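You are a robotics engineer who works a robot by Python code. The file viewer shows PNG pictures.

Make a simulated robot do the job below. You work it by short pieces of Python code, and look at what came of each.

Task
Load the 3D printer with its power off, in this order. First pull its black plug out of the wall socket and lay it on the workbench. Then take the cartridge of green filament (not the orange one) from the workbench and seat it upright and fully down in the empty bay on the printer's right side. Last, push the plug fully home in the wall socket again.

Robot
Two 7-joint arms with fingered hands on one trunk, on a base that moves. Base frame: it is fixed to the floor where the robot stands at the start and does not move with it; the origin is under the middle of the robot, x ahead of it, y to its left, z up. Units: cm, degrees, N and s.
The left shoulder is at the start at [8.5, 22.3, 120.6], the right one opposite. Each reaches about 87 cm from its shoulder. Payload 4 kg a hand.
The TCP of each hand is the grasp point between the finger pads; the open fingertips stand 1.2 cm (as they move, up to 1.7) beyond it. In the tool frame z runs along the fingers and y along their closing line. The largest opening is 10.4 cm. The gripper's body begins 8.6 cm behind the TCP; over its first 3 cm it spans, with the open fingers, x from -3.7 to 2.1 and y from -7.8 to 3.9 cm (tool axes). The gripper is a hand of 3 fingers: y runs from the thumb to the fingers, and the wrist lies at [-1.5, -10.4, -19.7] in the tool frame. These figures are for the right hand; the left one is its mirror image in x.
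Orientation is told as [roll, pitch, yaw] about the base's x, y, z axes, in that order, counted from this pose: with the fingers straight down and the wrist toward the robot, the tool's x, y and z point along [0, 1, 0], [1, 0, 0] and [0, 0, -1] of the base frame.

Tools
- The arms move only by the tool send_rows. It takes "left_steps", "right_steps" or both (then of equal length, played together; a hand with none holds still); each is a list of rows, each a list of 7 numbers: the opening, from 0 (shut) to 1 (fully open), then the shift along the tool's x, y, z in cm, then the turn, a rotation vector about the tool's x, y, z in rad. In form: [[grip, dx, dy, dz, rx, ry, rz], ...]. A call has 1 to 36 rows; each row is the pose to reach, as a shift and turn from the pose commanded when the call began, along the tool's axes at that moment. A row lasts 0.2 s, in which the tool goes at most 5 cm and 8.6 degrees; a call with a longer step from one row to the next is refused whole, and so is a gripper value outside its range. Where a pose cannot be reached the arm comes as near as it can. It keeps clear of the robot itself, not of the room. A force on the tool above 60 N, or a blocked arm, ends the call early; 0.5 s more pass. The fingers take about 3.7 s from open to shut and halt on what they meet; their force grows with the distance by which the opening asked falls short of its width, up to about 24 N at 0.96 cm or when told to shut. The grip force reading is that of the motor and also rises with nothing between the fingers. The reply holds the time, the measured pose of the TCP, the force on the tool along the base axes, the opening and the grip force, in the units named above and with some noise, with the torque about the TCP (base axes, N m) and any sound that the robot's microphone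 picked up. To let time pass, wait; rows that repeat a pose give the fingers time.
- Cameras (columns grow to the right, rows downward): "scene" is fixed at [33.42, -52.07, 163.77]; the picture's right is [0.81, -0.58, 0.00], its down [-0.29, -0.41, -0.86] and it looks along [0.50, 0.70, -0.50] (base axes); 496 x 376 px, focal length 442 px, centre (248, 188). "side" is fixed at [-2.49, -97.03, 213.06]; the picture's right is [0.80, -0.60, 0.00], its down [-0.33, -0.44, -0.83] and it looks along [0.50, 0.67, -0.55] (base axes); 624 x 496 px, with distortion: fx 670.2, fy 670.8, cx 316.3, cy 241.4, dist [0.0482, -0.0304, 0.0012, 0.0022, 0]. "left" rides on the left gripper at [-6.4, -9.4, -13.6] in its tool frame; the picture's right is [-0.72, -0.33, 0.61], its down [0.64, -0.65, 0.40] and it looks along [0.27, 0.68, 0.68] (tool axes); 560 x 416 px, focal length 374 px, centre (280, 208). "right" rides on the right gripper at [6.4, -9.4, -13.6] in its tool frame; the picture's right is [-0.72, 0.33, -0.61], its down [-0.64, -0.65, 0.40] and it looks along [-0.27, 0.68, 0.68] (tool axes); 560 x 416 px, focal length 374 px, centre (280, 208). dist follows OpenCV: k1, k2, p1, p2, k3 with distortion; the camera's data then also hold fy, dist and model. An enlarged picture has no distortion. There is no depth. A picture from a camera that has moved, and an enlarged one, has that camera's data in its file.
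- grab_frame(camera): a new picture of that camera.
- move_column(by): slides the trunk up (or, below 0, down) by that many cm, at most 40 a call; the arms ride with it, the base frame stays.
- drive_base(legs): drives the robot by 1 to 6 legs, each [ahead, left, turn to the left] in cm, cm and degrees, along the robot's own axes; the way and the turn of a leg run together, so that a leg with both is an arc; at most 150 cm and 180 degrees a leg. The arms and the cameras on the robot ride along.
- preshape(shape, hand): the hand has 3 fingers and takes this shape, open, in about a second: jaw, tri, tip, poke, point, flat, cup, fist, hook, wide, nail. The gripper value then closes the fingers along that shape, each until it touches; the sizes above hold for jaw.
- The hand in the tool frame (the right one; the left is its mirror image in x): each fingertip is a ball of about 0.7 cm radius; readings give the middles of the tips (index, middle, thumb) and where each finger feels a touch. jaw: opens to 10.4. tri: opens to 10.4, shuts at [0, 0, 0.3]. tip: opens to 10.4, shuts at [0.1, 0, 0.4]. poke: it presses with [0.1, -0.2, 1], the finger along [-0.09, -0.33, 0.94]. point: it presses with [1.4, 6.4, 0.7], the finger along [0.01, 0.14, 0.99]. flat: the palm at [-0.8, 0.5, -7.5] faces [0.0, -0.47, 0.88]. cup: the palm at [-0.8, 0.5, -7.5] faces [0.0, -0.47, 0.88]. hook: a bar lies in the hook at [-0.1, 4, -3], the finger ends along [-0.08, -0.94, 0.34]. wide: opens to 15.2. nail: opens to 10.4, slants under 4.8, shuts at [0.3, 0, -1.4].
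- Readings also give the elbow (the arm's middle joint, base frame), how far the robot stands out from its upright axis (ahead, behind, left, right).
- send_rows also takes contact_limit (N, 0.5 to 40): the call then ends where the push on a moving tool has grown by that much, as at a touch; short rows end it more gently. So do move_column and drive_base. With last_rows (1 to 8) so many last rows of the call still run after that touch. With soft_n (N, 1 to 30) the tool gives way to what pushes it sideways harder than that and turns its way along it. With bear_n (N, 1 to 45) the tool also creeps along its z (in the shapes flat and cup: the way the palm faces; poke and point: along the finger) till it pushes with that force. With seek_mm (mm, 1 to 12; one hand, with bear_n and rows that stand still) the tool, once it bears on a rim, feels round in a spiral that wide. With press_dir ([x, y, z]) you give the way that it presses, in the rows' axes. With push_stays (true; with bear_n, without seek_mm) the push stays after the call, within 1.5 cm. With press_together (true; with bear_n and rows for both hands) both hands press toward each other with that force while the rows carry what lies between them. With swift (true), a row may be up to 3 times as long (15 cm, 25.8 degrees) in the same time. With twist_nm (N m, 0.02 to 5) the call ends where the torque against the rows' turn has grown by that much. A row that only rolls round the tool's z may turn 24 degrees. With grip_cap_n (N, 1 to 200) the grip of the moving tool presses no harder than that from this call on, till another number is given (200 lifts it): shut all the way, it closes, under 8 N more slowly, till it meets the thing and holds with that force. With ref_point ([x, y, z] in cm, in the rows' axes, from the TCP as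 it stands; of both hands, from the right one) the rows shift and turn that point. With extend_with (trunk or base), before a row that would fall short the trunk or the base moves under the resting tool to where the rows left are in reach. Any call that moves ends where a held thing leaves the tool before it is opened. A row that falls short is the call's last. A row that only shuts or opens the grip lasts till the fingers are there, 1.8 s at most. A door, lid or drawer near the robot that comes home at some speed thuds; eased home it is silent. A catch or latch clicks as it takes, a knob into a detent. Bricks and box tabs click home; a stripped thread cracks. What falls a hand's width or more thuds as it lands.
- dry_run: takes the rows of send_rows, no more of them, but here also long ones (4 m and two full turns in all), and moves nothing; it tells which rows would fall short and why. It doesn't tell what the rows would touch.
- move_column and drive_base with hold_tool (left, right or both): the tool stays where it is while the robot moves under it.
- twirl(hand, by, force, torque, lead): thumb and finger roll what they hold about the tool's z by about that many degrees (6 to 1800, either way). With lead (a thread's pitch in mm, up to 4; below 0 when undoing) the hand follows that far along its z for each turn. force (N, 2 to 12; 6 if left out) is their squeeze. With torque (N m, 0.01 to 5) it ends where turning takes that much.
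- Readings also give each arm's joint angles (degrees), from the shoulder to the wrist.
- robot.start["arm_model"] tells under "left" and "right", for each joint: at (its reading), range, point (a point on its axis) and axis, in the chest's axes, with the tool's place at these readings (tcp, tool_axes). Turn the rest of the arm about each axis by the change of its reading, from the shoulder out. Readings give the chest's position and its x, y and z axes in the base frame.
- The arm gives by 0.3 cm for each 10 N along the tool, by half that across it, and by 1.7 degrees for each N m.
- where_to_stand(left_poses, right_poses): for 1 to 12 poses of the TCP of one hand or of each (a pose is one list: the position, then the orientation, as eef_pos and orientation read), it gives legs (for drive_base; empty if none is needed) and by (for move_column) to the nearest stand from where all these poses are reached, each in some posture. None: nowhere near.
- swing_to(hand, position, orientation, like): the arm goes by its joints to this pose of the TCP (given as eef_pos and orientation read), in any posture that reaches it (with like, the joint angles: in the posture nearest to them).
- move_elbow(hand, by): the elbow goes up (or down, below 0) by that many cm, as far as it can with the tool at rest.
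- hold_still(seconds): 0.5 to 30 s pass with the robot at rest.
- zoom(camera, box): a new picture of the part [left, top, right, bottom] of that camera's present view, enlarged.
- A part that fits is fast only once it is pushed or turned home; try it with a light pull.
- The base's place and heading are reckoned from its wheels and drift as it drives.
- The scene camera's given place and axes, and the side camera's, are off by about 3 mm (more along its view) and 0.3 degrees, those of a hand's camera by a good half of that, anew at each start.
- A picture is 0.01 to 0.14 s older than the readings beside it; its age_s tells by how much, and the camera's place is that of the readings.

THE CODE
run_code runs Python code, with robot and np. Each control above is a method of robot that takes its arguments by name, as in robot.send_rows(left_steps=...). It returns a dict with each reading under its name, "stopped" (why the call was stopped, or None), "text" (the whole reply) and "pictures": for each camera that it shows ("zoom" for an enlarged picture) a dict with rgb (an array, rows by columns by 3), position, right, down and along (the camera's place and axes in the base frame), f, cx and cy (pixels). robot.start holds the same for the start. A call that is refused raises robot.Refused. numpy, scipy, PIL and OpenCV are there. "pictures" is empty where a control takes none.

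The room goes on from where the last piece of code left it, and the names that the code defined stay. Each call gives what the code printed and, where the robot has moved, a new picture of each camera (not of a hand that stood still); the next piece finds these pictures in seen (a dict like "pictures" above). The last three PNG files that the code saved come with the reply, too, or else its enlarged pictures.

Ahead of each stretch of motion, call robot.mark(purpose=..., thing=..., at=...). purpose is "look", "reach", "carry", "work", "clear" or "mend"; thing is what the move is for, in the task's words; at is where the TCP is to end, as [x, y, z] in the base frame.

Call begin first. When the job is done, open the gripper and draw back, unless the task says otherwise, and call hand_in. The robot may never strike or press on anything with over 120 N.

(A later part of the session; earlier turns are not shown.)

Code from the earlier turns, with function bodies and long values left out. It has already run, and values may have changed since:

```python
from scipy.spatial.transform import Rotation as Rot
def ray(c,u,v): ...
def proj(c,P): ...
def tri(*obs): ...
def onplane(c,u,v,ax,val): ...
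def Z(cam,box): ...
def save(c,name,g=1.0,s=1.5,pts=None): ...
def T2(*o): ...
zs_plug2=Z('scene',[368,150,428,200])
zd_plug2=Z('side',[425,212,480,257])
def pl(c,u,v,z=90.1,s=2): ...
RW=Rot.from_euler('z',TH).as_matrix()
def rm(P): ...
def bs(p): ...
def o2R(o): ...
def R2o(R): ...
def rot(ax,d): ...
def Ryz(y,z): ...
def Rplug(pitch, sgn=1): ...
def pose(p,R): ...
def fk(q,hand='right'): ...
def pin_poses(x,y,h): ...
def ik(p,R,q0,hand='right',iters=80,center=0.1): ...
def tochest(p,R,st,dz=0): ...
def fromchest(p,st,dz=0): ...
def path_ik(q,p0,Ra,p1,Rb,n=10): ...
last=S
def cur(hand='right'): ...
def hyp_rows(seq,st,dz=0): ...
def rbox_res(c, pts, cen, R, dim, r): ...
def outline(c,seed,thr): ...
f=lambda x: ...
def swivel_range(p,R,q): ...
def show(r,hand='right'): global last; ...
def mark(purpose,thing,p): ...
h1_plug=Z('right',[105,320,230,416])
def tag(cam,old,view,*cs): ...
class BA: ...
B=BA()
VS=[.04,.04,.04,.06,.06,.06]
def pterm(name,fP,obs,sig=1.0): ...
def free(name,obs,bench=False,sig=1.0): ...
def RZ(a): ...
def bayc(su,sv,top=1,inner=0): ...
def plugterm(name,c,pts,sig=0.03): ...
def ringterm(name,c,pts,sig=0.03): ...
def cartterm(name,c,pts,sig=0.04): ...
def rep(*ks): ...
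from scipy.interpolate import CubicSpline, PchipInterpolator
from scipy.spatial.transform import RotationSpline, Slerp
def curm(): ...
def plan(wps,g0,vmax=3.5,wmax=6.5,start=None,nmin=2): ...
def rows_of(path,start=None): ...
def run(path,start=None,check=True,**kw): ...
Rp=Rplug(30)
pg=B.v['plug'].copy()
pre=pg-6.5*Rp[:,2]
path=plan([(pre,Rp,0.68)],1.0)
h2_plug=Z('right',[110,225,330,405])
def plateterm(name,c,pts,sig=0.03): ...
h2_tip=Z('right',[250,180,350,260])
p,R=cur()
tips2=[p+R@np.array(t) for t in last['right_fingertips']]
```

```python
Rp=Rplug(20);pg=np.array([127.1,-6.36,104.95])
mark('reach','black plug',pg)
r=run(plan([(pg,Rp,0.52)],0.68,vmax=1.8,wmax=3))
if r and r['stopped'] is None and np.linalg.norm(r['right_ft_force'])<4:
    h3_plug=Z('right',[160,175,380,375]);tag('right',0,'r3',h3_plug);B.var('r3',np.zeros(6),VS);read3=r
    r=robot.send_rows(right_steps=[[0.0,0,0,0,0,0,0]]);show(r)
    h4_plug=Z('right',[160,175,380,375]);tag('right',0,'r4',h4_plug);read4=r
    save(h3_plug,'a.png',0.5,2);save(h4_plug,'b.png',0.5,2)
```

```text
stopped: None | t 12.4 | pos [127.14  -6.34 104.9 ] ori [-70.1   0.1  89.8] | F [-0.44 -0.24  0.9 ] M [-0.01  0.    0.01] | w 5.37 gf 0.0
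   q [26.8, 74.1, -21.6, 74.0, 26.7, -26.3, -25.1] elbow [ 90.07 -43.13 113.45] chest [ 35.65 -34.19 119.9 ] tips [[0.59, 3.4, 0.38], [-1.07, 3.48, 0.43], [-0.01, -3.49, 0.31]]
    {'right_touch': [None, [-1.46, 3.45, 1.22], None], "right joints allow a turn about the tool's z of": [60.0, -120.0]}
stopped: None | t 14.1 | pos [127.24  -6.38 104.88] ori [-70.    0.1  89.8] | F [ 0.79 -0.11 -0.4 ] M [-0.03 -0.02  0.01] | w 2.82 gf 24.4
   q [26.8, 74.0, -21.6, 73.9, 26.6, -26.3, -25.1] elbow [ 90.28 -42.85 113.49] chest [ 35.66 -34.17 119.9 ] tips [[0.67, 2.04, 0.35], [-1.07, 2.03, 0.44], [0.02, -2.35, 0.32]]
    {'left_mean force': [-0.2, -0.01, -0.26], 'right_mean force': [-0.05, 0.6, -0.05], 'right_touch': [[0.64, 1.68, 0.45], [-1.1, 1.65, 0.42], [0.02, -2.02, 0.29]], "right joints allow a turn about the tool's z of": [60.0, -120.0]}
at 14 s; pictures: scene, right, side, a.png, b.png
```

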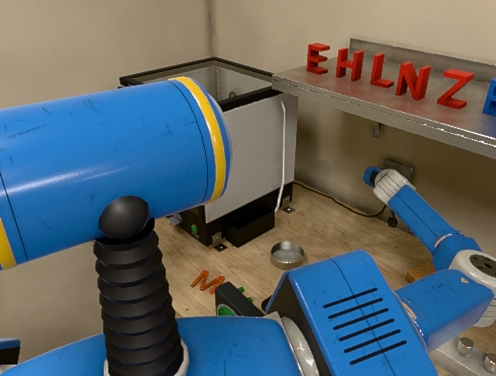

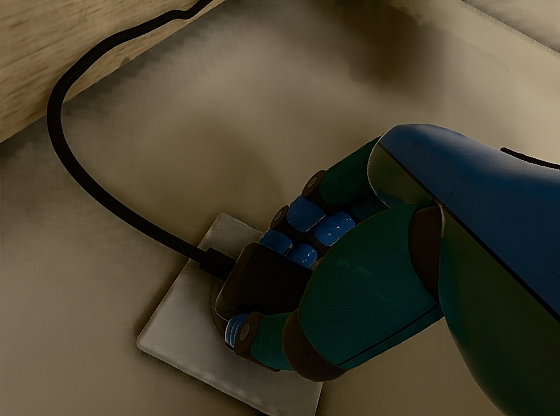

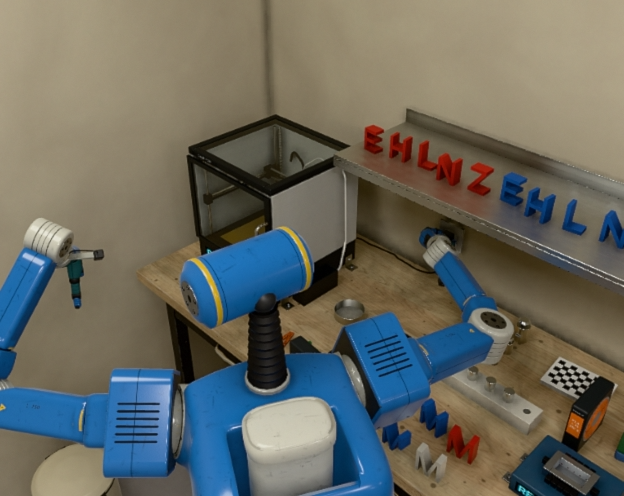

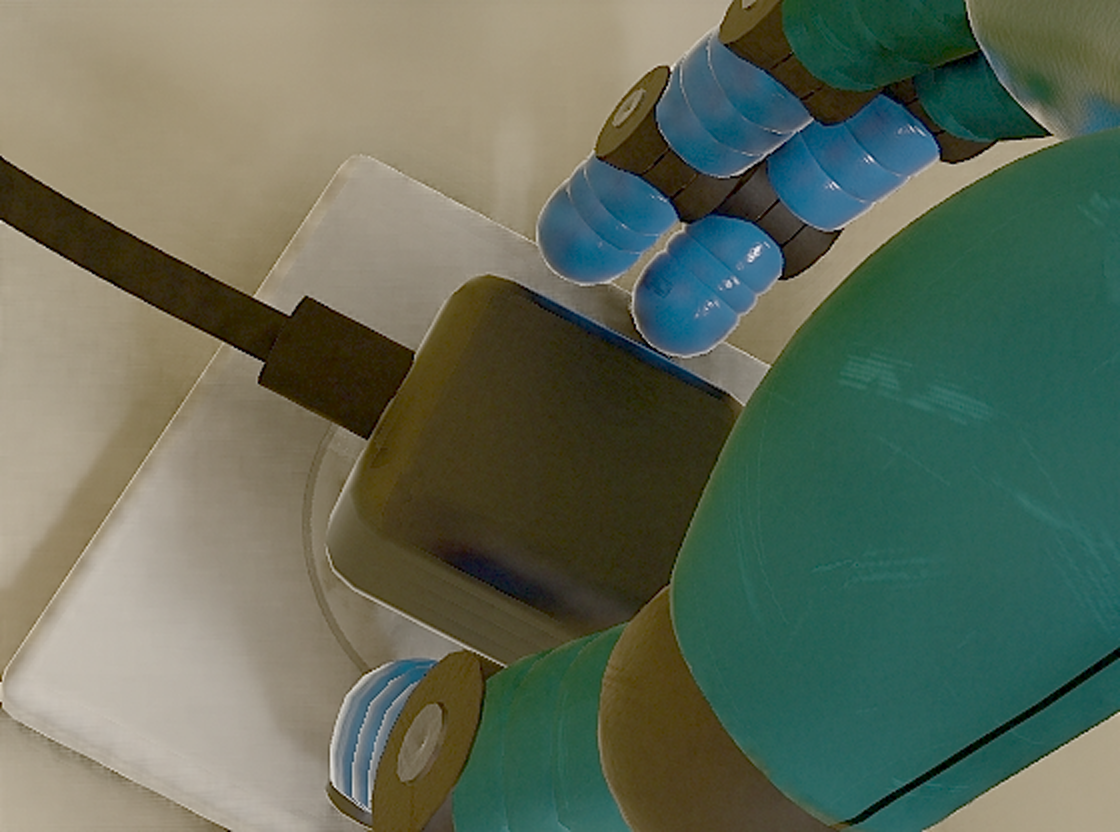

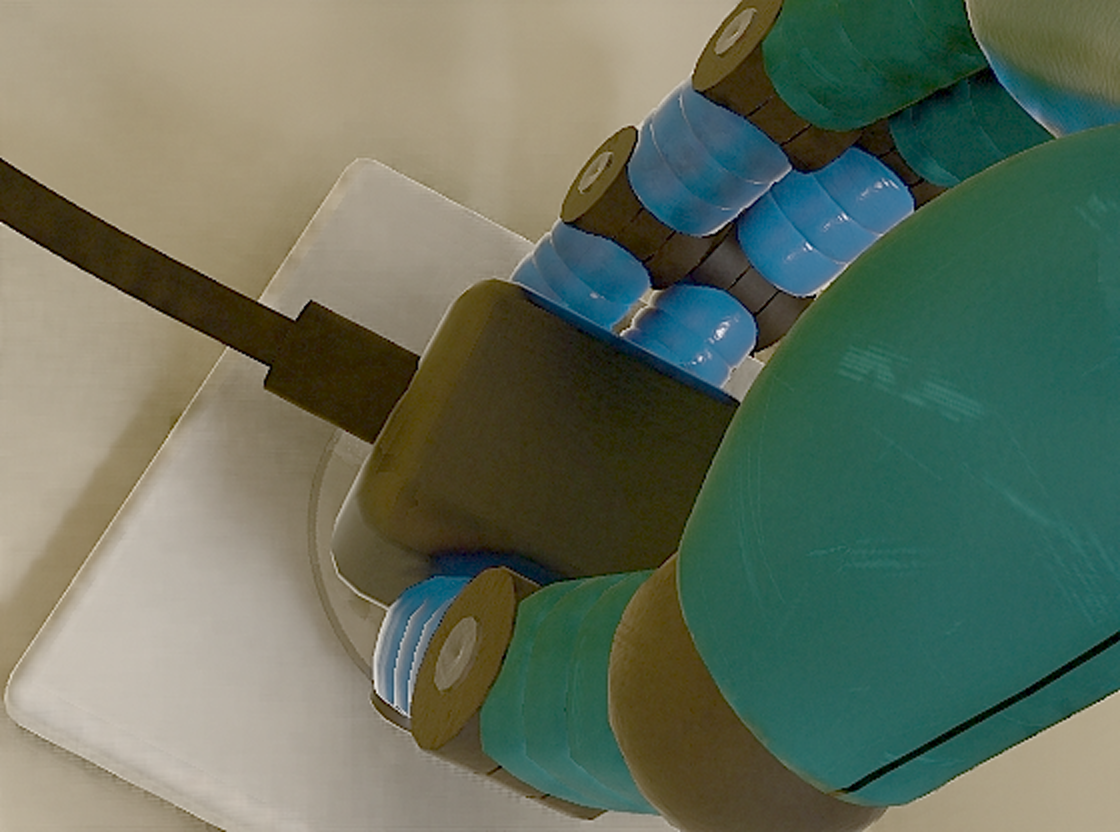

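```python
p_in,R_in=curm()
mark('work','black plug',p_in-[6,0,0])
path=[(p_in-[d,0,0],R_in,0.0) for d in (0.15,0.4,0.7,1.0,1.3,1.6,2.0,2.5,3.2,4.2,5.3,6.0)]
r=run(path)
h5_plug=Z('right',[160,175,380,375]);tag('right',0,'r5',h5_plug);read5=r
h5_sock=Z('right',[80,200,300,400]);tag('right',0,'r5',h5_sock)
save(h5_plug,'a.png',0.5,2);save(h5_sock,'b.png',0.5,2)
```

```text
stopped: None | t 16.9 | pos [121.09  -6.52 104.94] ori [-70.    0.1  89.8] | F [ 0.5   0.74 -0.9 ] M [0.01 0.01 0.01] | w 2.61 gf 24.5
   q [16.6, 74.8, -13.5, 90.4, 17.8, -36.3, -15.8] elbow [ 89.5  -46.08 112.65] chest [ 35.67 -34.21 119.9 ] tips [[0.69, 2.15, 0.34], [-1.08, 2.15, 0.42], [0.02, -2.35, 0.32]]
    {'right_touch': [[0.59, 1.7, 0.35], [-1.07, 1.81, 0.39], [-0.06, -1.91, 0.24]], "right joints allow a turn about the tool's z of": [220.0, -210.0], 'heard': 'pop'}
at 17 s; pictures: scene, right, side, a.png, b.png
```

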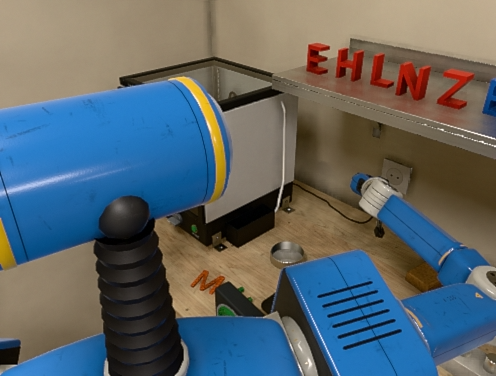

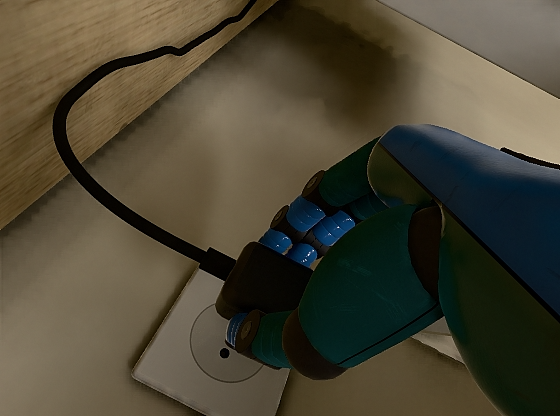

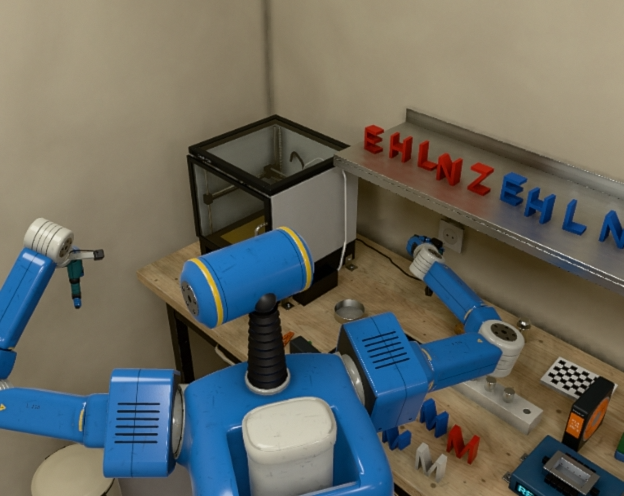

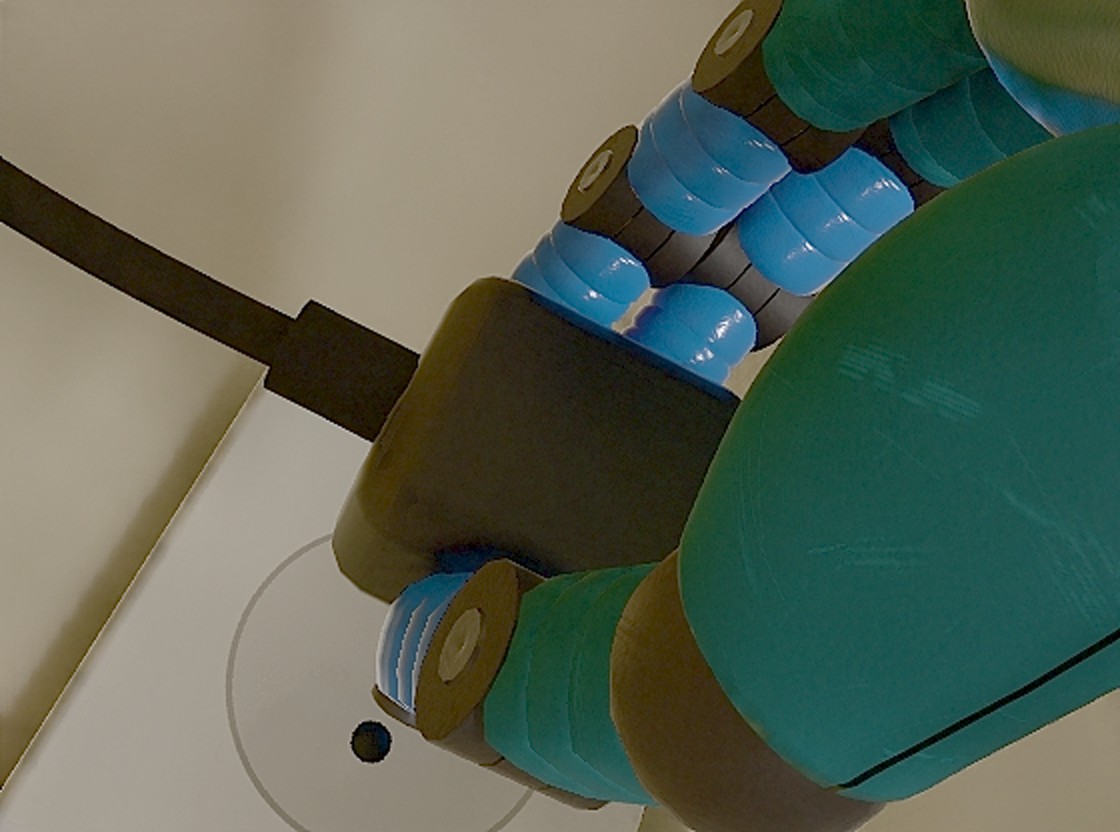

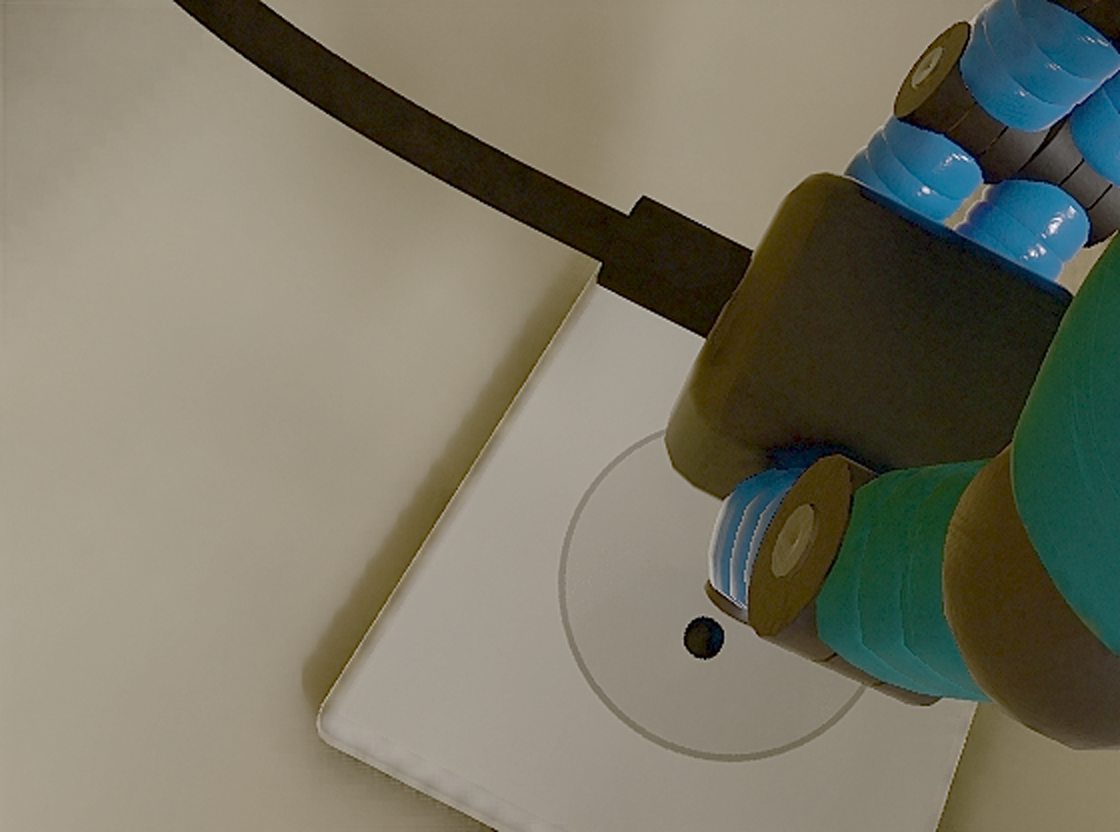

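```python
for k in ('r4','r5'):B.var(k,np.zeros(6),VS)
plugterm('pl_3',h3_plug,[(490,275),(620,333),(725,392),(452,297),(390,402),(340,500),(327,545),(350,588),(470,650)],0.02)
ringterm('rg_3',h3_plug,[(325,440),(307,510),(320,590),(360,660)],0.02)
plateterm('pt_3',h3_plug,[(15,665),(150,455),(280,260),(340,172),(385,165),(520,231),(760,357),(30,730),(220,825)],0.02)
ringterm('rg_5',h5_sock,[(655,437),(590,495),(563,580),(610,705),(735,758),(850,703)],0.02)
plateterm('pt_5',h5_sock,[(328,702),(450,505),(590,280),(345,753),(490,828),(945,810),(972,715)],0.02)
p,R=np.array(read3['right_eef_pos']),o2R(read3['right_orientation']);tips3=[p+R@np.array(t) for t in read3['right_fingertips']]
pterm('tipC',lambda V:rm(tips3[0]),[(h3_plug,591,231)],3);pterm('tipD',lambda V:rm(tips3[1]),[(h3_plug,686,302)],3)
free('relief',[(h3_plug,281,338),(h1_plug,352,347),(zs_plug2,373,583),(zd_plug2,478,793)],sig=3)
zs_sock=Z('scene',[368,150,428,200]);zd_sock=Z('side',[340,205,480,315]);tag('scene',1,None,zs_sock);tag('side',1,None,zd_sock)
zs_cord=Z('scene',[280,150,420,260]);tag('scene',1,None,zs_cord)
B.solve(False);rep('right','odo','psi','zb','bay','plug','pdim','cart','cdim','relief')
print('relief rel',B.v['relief']-B.v['plug'])
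def on_u(c,u,v,U):
    o,d=ray(B.cam(c),u/2,v/2);o,d=rm(o),rm(d);return o+d*(U-o[0])/d[0]
def on_z(c,u,v,z,s=2):
    return rm(onplane(B.cam(c),u/s,v/s,2,z))
print('hole',on_u(h5_sock,704,638,B.v['plug'][0]+1.21)-B.v['plug'])
save(zs_sock,'a.png',0.6,2);save(zd_sock,'b.png',0.6,2);save(zs_cord,'c.png',0.6,2)
```

```text
right [-0.11 -0.08 -0.06 -0.09 -0.06 -0.01] +- [0.05 0.06 0.13 0.09 0.08 0.07]
odo [ 0.65 -0.68  0.33] +- [0.24 0.23 0.16]
psi [-0.01] +- [0.15]
zb [89.96] +- [0.11]
bay [95.48 16.19 95.88 14.09  4.87  0.36] +- [0.12 0.14 0.09 0.05 0.03 0.01]
plug [127.47  -6.47 105.  ] +- [0.1  0.09 0.04]
pdim [2.44 3.59 4.   0.67] +- [0.04 0.03 0.02 0.03]
cart [ 66.73 -11.7   -6.02] +- [0.16 0.16 0.2 ]
cdim [ 3.78 13.11 13.58  0.75] +- [0.06 0.07 0.08 0.07]
relief [127.34  -6.43 101.56] +- [0.18 0.12 0.08]
relief rel [-0.13  0.04 -3.44]
hole [ 1.21 -0.95 -0.01]
at 17 s; pictures: a.png, b.png, c.png
```

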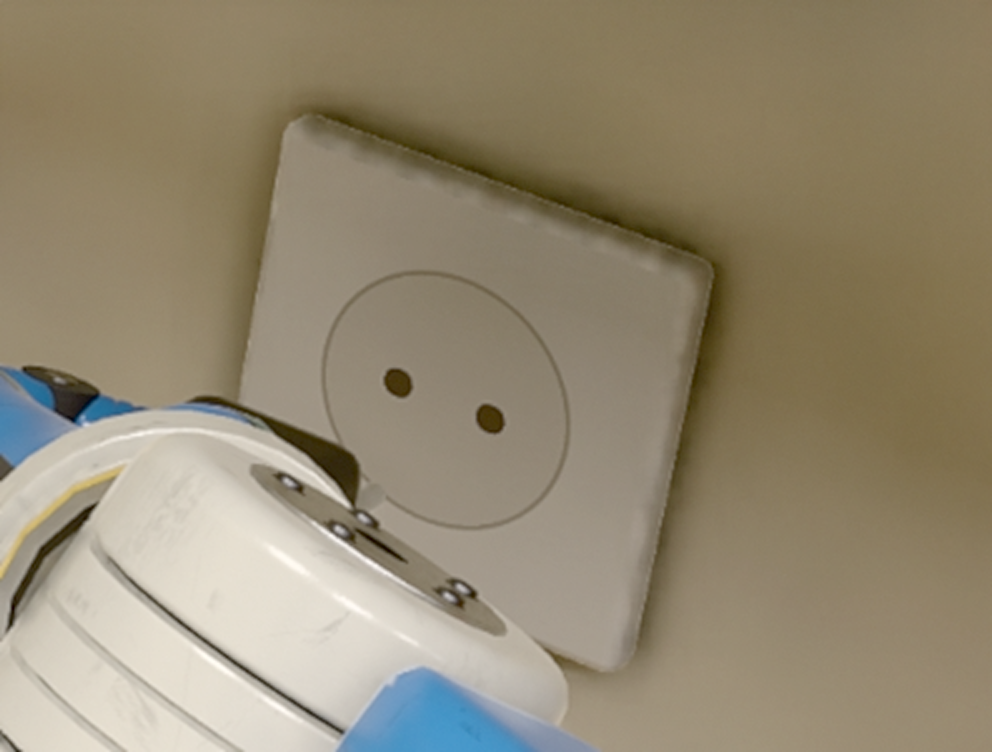

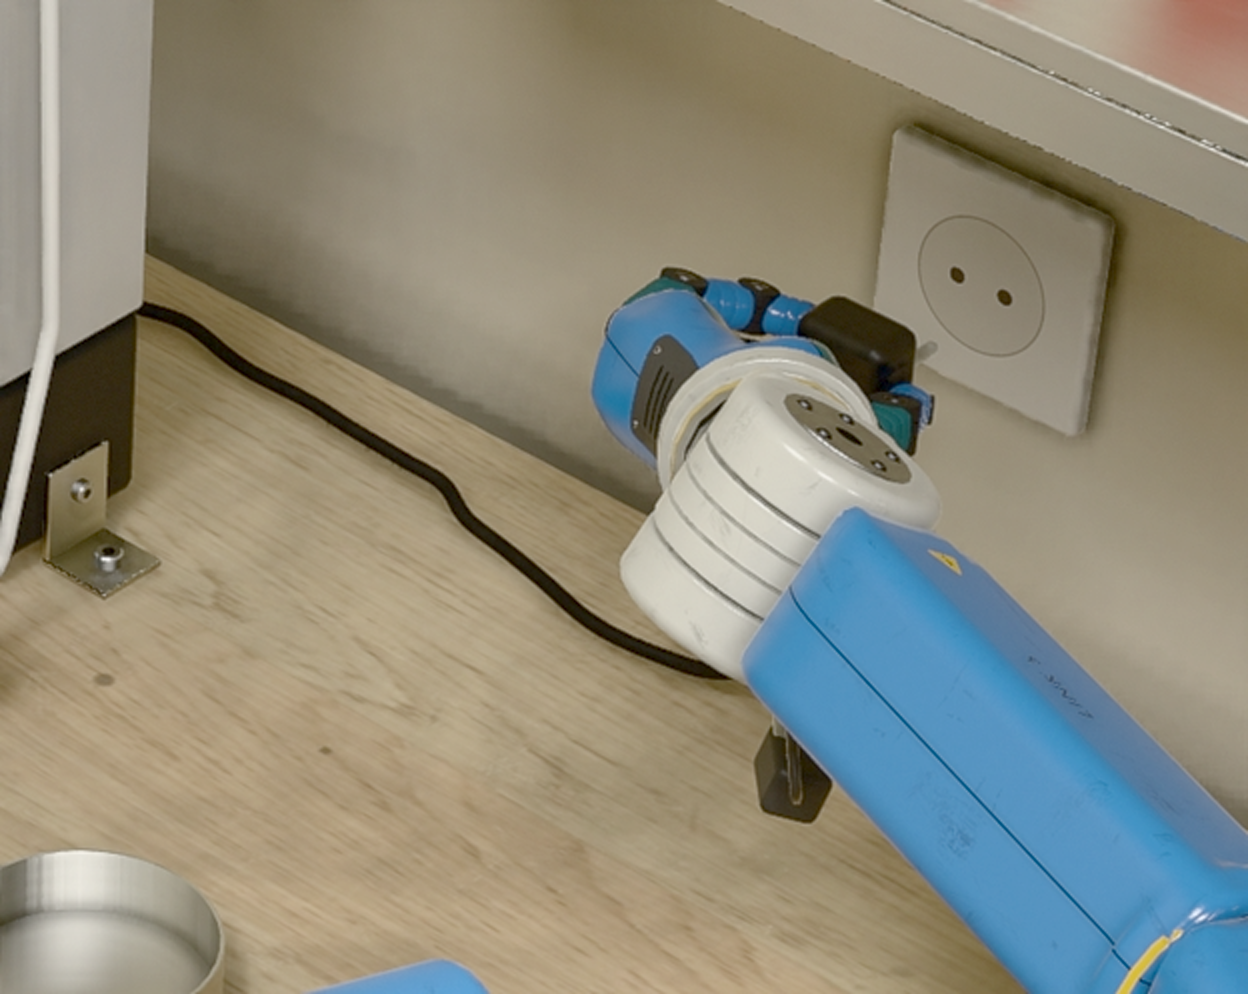

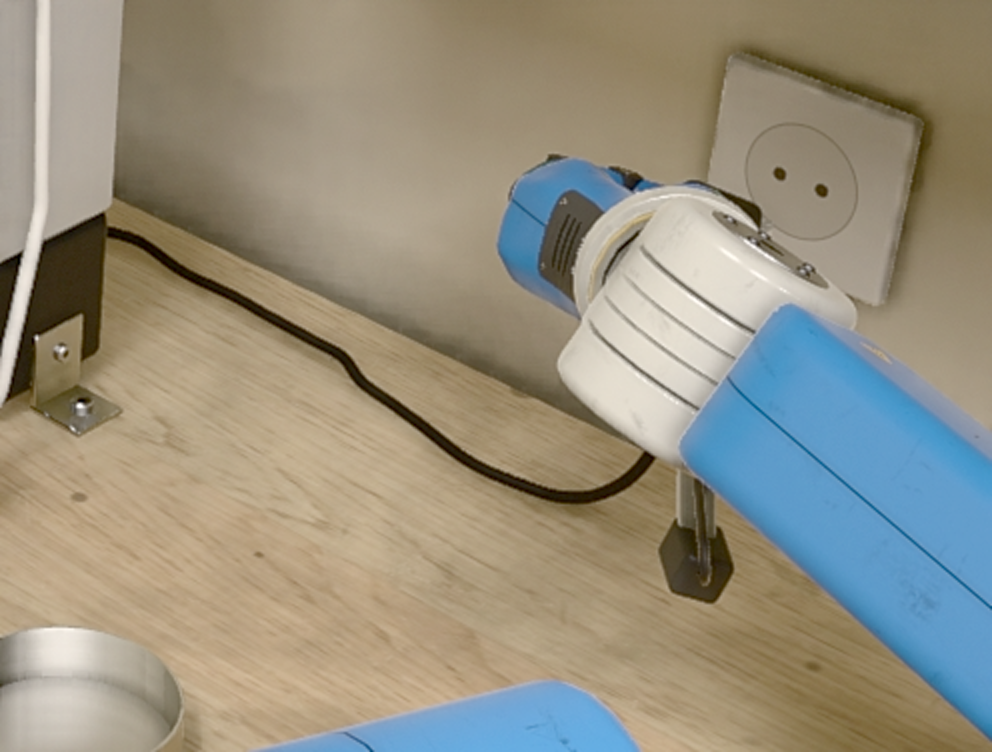

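```python
p5,R5=curm()
p_in=np.array([127.18,-6.38,104.9]);R_in=Rplug(20)
plug_t=R_in.T@(B.v['plug']-p_in);plug_R=R_in.T.copy()
c5=p5+R5@plug_t
print('plug in tool',plug_t,'pin tip',on_z(zd_sock,936,344,c5[2])-c5,on_z(zs_sock,386,491,c5[2])-c5)
print('cord',[on_z(zs_cord,*p,90.3) for p in [(110,232),(340,355),(450,450)]])
def tool_for(c,Rpl): 
    R=Rpl@plug_R.T;return np.array(c)-R@plug_t,R
Rl=rot('z',-55)@rot('y',60)
zc=89.96+2.9*np.sin(np.radians(60))+0.2
pl_,Rl_=tool_for([117,-11,zc],Rl);print(pl_,R2o(Rl_))
mid=tool_for([117.5,-9.5,99.5],rot('z',-35)@rot('y',42))
mark('carry','black plug',pl_)
r=run(plan([(*mid,0),(pl_+[0,0,1.2],Rl_,0)],0,vmax=2.5,wmax=6))
h6=Z('right',[120,150,380,390]);tag('right',0,None,h6);zs6=Z('scene',[330,210,430,285]);zd6=Z('side',[370,260,470,340])
save(h6,'a.png',0.5,2);save(zs6,'b.png',0.6,2);save(zd6,'c.png',0.6,2)
```

```text
plug in tool [-0.2  -0.09  0.24] pin tip [ 3.4  -0.91  0.  ] [ 3.48 -0.99  0.  ]
cord [array([124.97,  26.61,  90.3 ]), array([124.21,  11.79,  90.3 ]), array([121.53,   3.64,  90.3 ])]
[116.94 -10.76  92.87] [-10.   0.  35.]
stopped: None | t 20.4 | pos [116.95 -10.66  94.  ] ori [-10.    0.   34.9] | F [ 1.02 -0.64 -0.3 ] M [ 0.04  0.   -0.04] | w 2.67 gf 23.9
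   q [24.0, 60.4, -2.1, 77.2, 36.3, -73.6, 20.2] elbow [ 88.41 -40.53 107.62] chest [ 35.66 -34.21 119.9 ] tips [[0.69, 2.15, 0.34], [-1.08, 2.15, 0.42], [-0.12, -2.38, 0.4]]
    {'right_touch': [[0.49, 1.66, 0.43], [-1.1, 1.72, 0.41], [-0.12, -1.92, 0.34]], "right joints allow a turn about the tool's z of": [100.0, -70.0]}
at 20 s; pictures: scene, right, side, a.png, b.png, c.png
```

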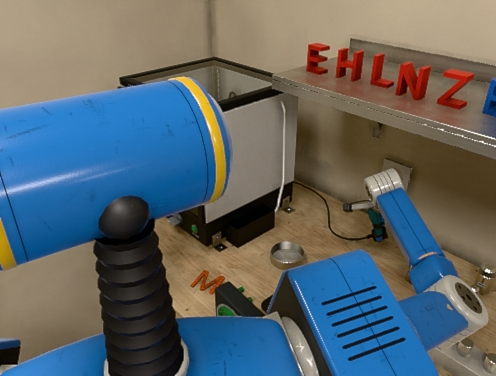

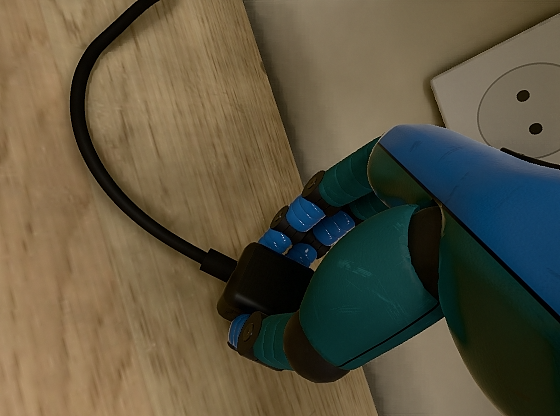

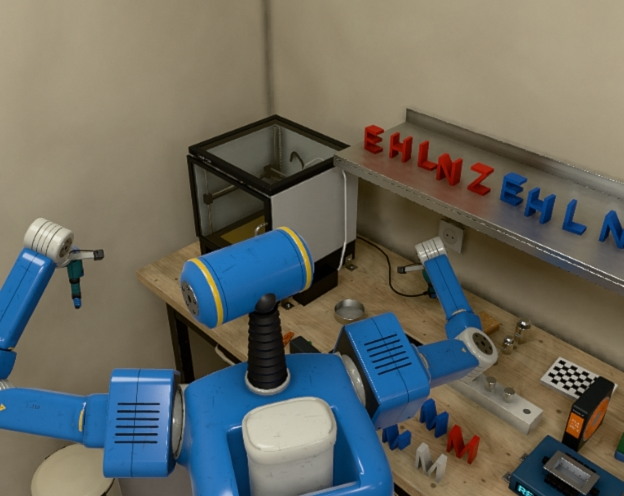

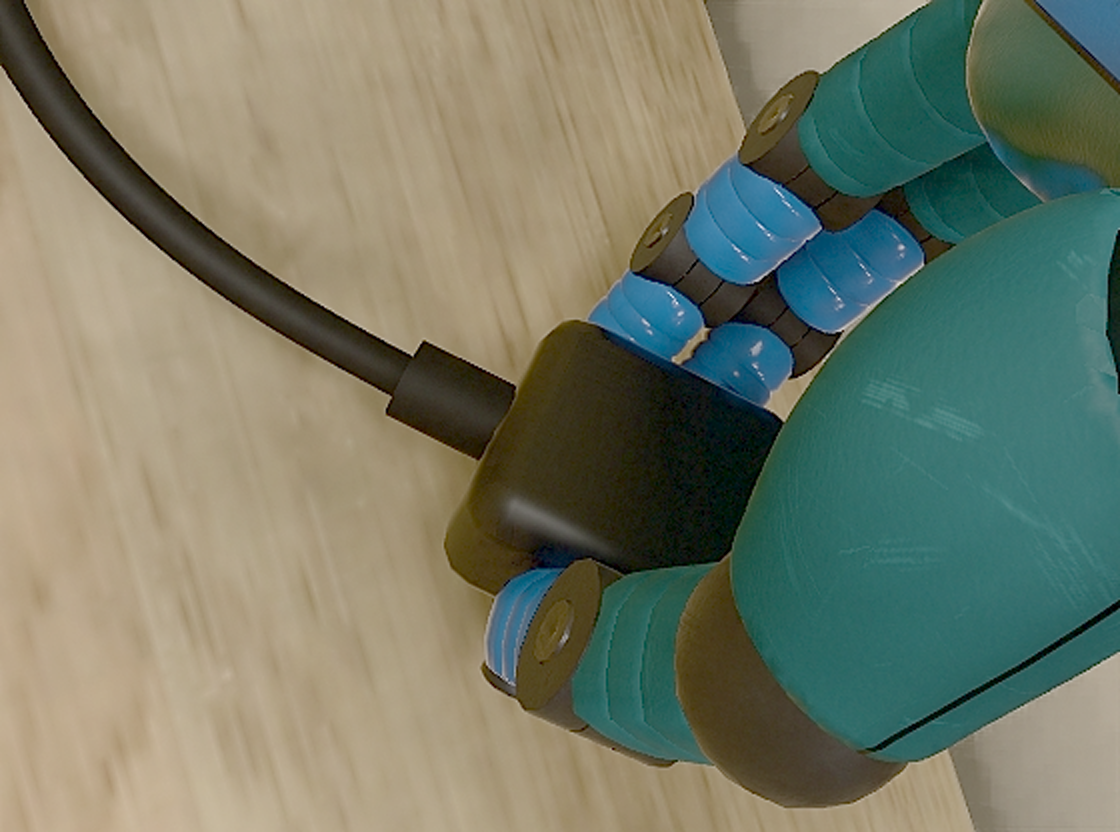

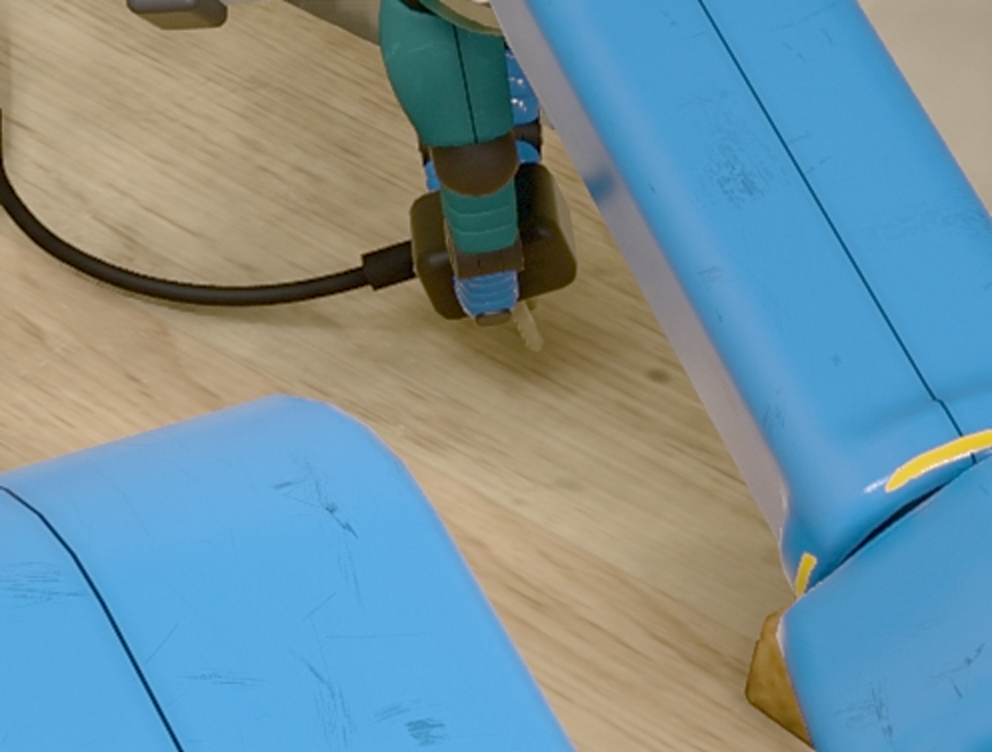

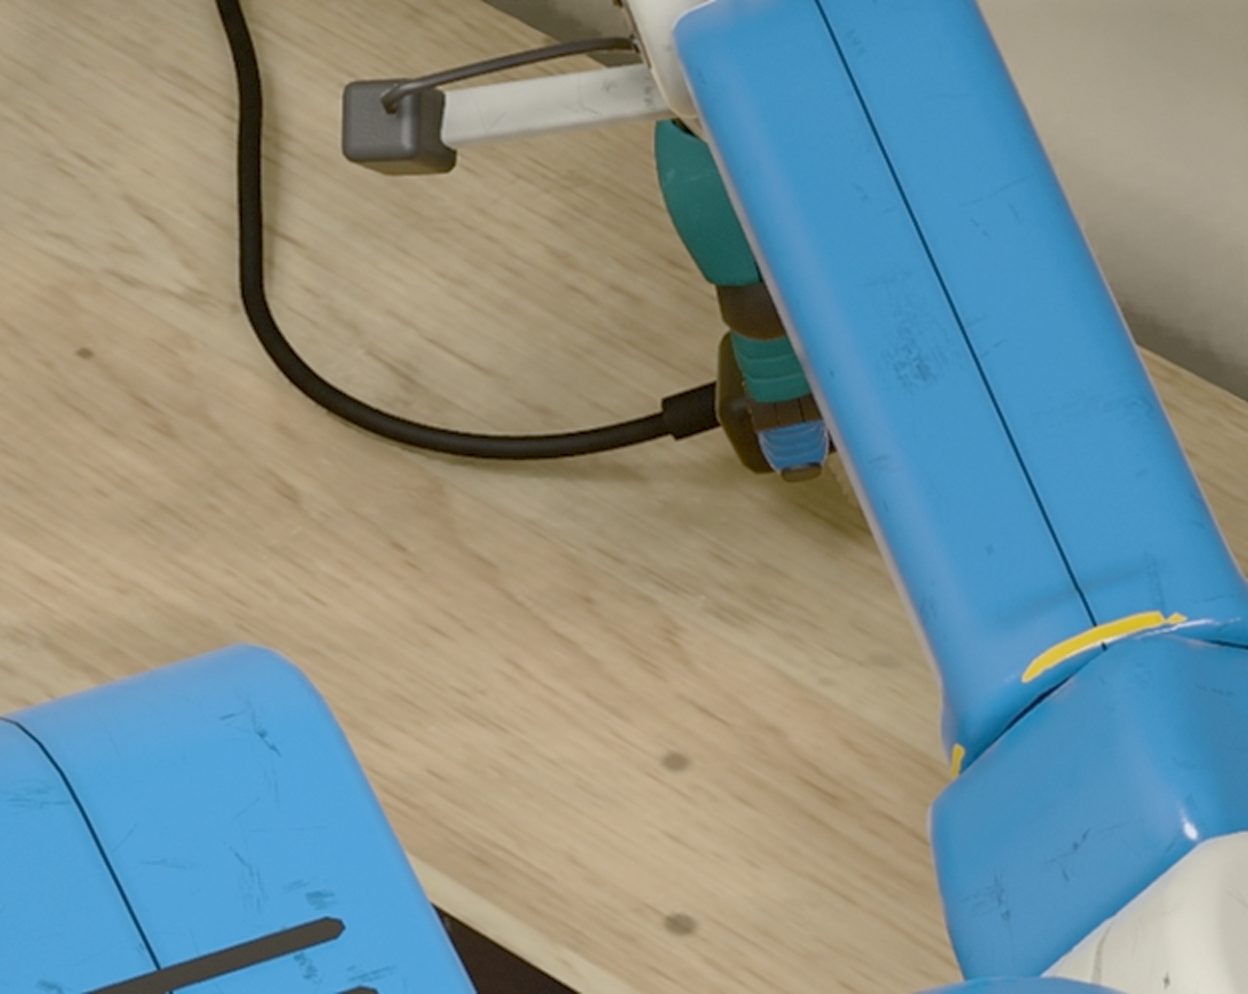

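```python
h6_sock=Z('right',[410,10,560,170]);tag('right',0,'r6',h6_sock);B.var('r6',np.zeros(6),VS)
Rl=rot('z',-55)@rot('y',56)
zc=89.96+3.2*np.sin(np.radians(56))+0.2
pl_,Rl_=tool_for([117,-11,zc-0.15],Rl);print(pl_)
r=run(plan([(pl_,Rl_,0)],0,vmax=0.22,wmax=1.5),contact_limit=2.5)
zs7=Z('scene',[350,215,410,260]);tag('scene',1,None,zs7)
save(zs7,'a.png',0.6,2);save(h6_sock,'b.png',0.6,2)
```

```text
[116.93 -10.75  92.84]
stopped: None | t 22.8 | pos [116.94 -10.8   93.03] ori [-14.2   0.   34.8] | F [ 0.31 -0.65  0.8 ] M [ 0.08  0.01 -0.02] | w 2.61 gf 23.5
   q [24.3, 59.8, -4.8, 77.4, 32.4, -73.5, 21.2] elbow [ 88.37 -40.32 107.06] chest [ 35.62 -34.2  119.91] tips [[0.69, 2.15, 0.34], [-1.08, 2.15, 0.42], [-0.12, -2.38, 0.4]]
    {'right_touch': [[0.51, 1.67, 0.4], [-1.04, 1.69, 0.37], [-0.11, -1.88, 0.29]], "right joints allow a turn about the tool's z of": [100.0, -70.0]}
at 23 s; pictures: scene, right, side, a.png, b.png
```

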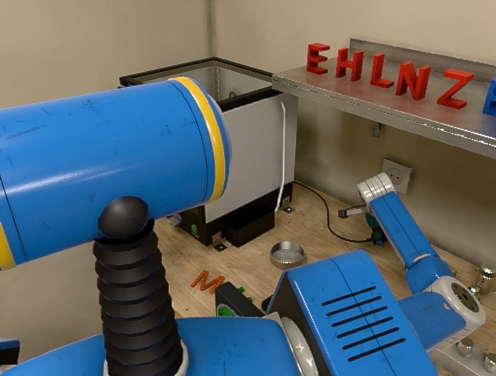

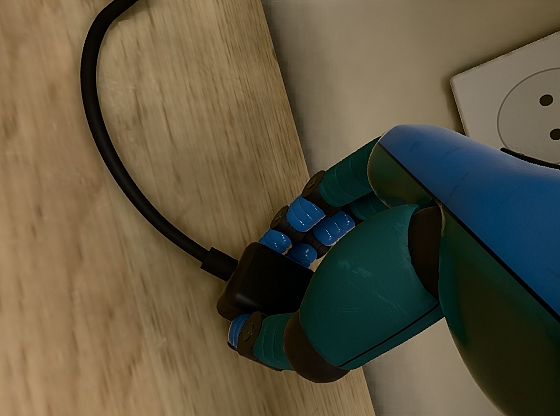

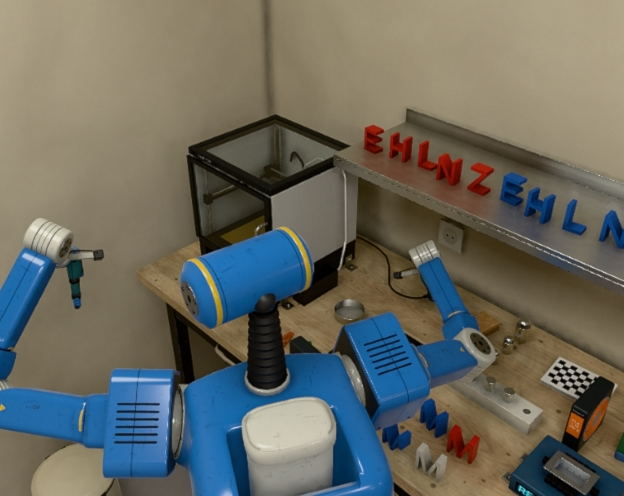

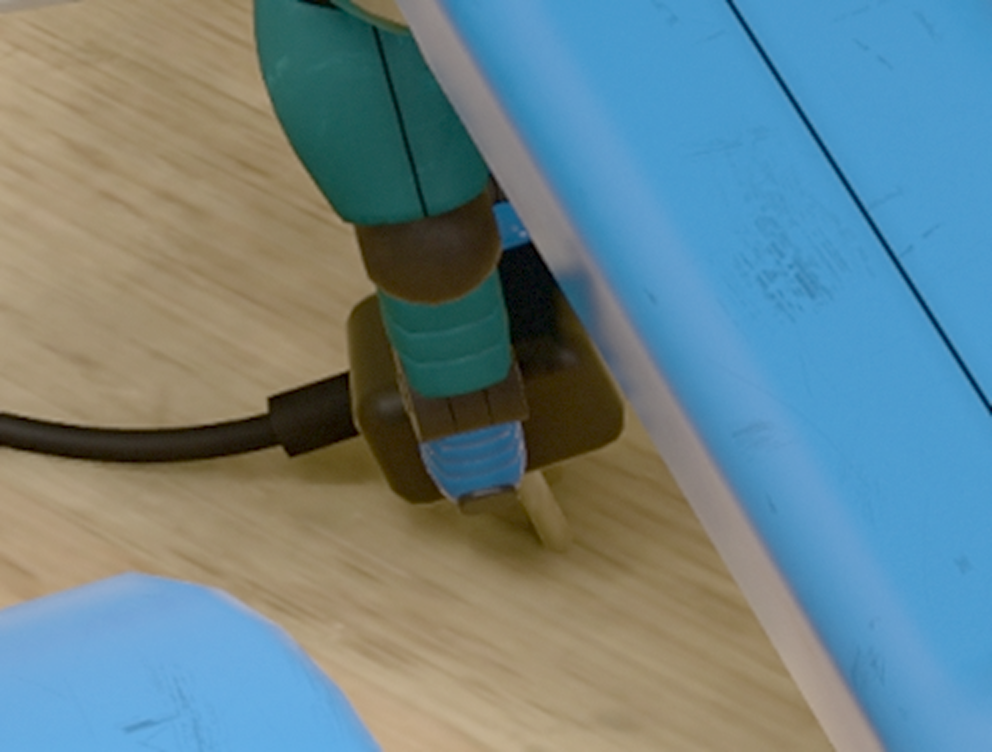

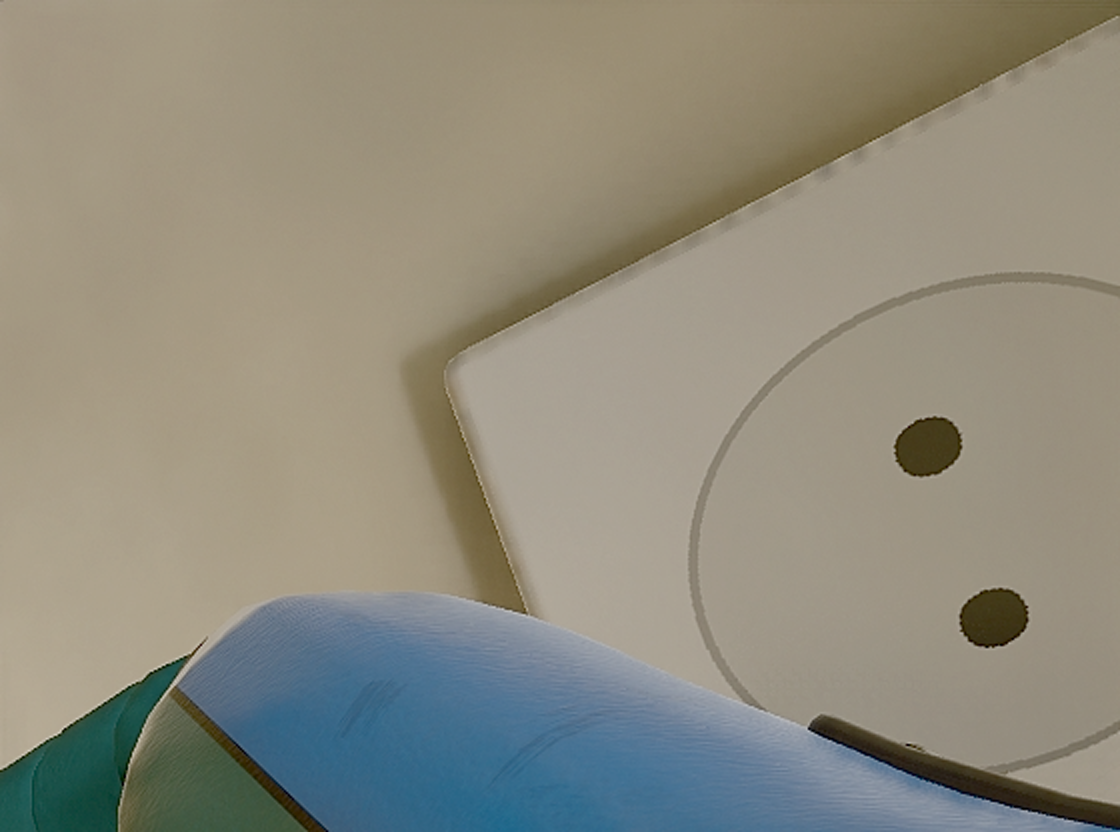

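```python
p_lay,R_lay=curm()
mark('clear','black plug',p_lay)
r=robot.send_rows(right_steps=[[g,0,0,0,0,0,0] for g in (0.29,0.33,0.37,0.41,0.45)]);show(r)
zs8=Z('scene',[350,215,410,260]);h8=Z('right',[160,175,380,375])
save(zs8,'a.png',0.6,2);save(h8,'b.png',0.5,2)
```

```text
stopped: None | t 24.6 | pos [116.94 -10.7   92.76] ori [-14.3   0.1  34.8] | F [ 1.28 -0.98  0.1 ] M [-0.03 -0.02  0.03] | w 4.59 gf 0.0
   q [24.2, 59.8, -4.9, 77.4, 32.3, -73.4, 21.3] elbow [ 88.2  -40.18 106.99] chest [ 35.64 -34.18 119.9 ] tips [[0.6, 2.96, 0.44], [-1.11, 3.11, 0.41], [-0.03, -3.01, 0.34]]
    {'left_mean force': [-0.06, 0.06, -0.12], 'right_mean force': [0.12, -0.18, 0.45], "right joints allow a turn about the tool's z of": [100.0, -70.0]}
at 25 s; pictures: scene, right, side, a.png, b.png
```

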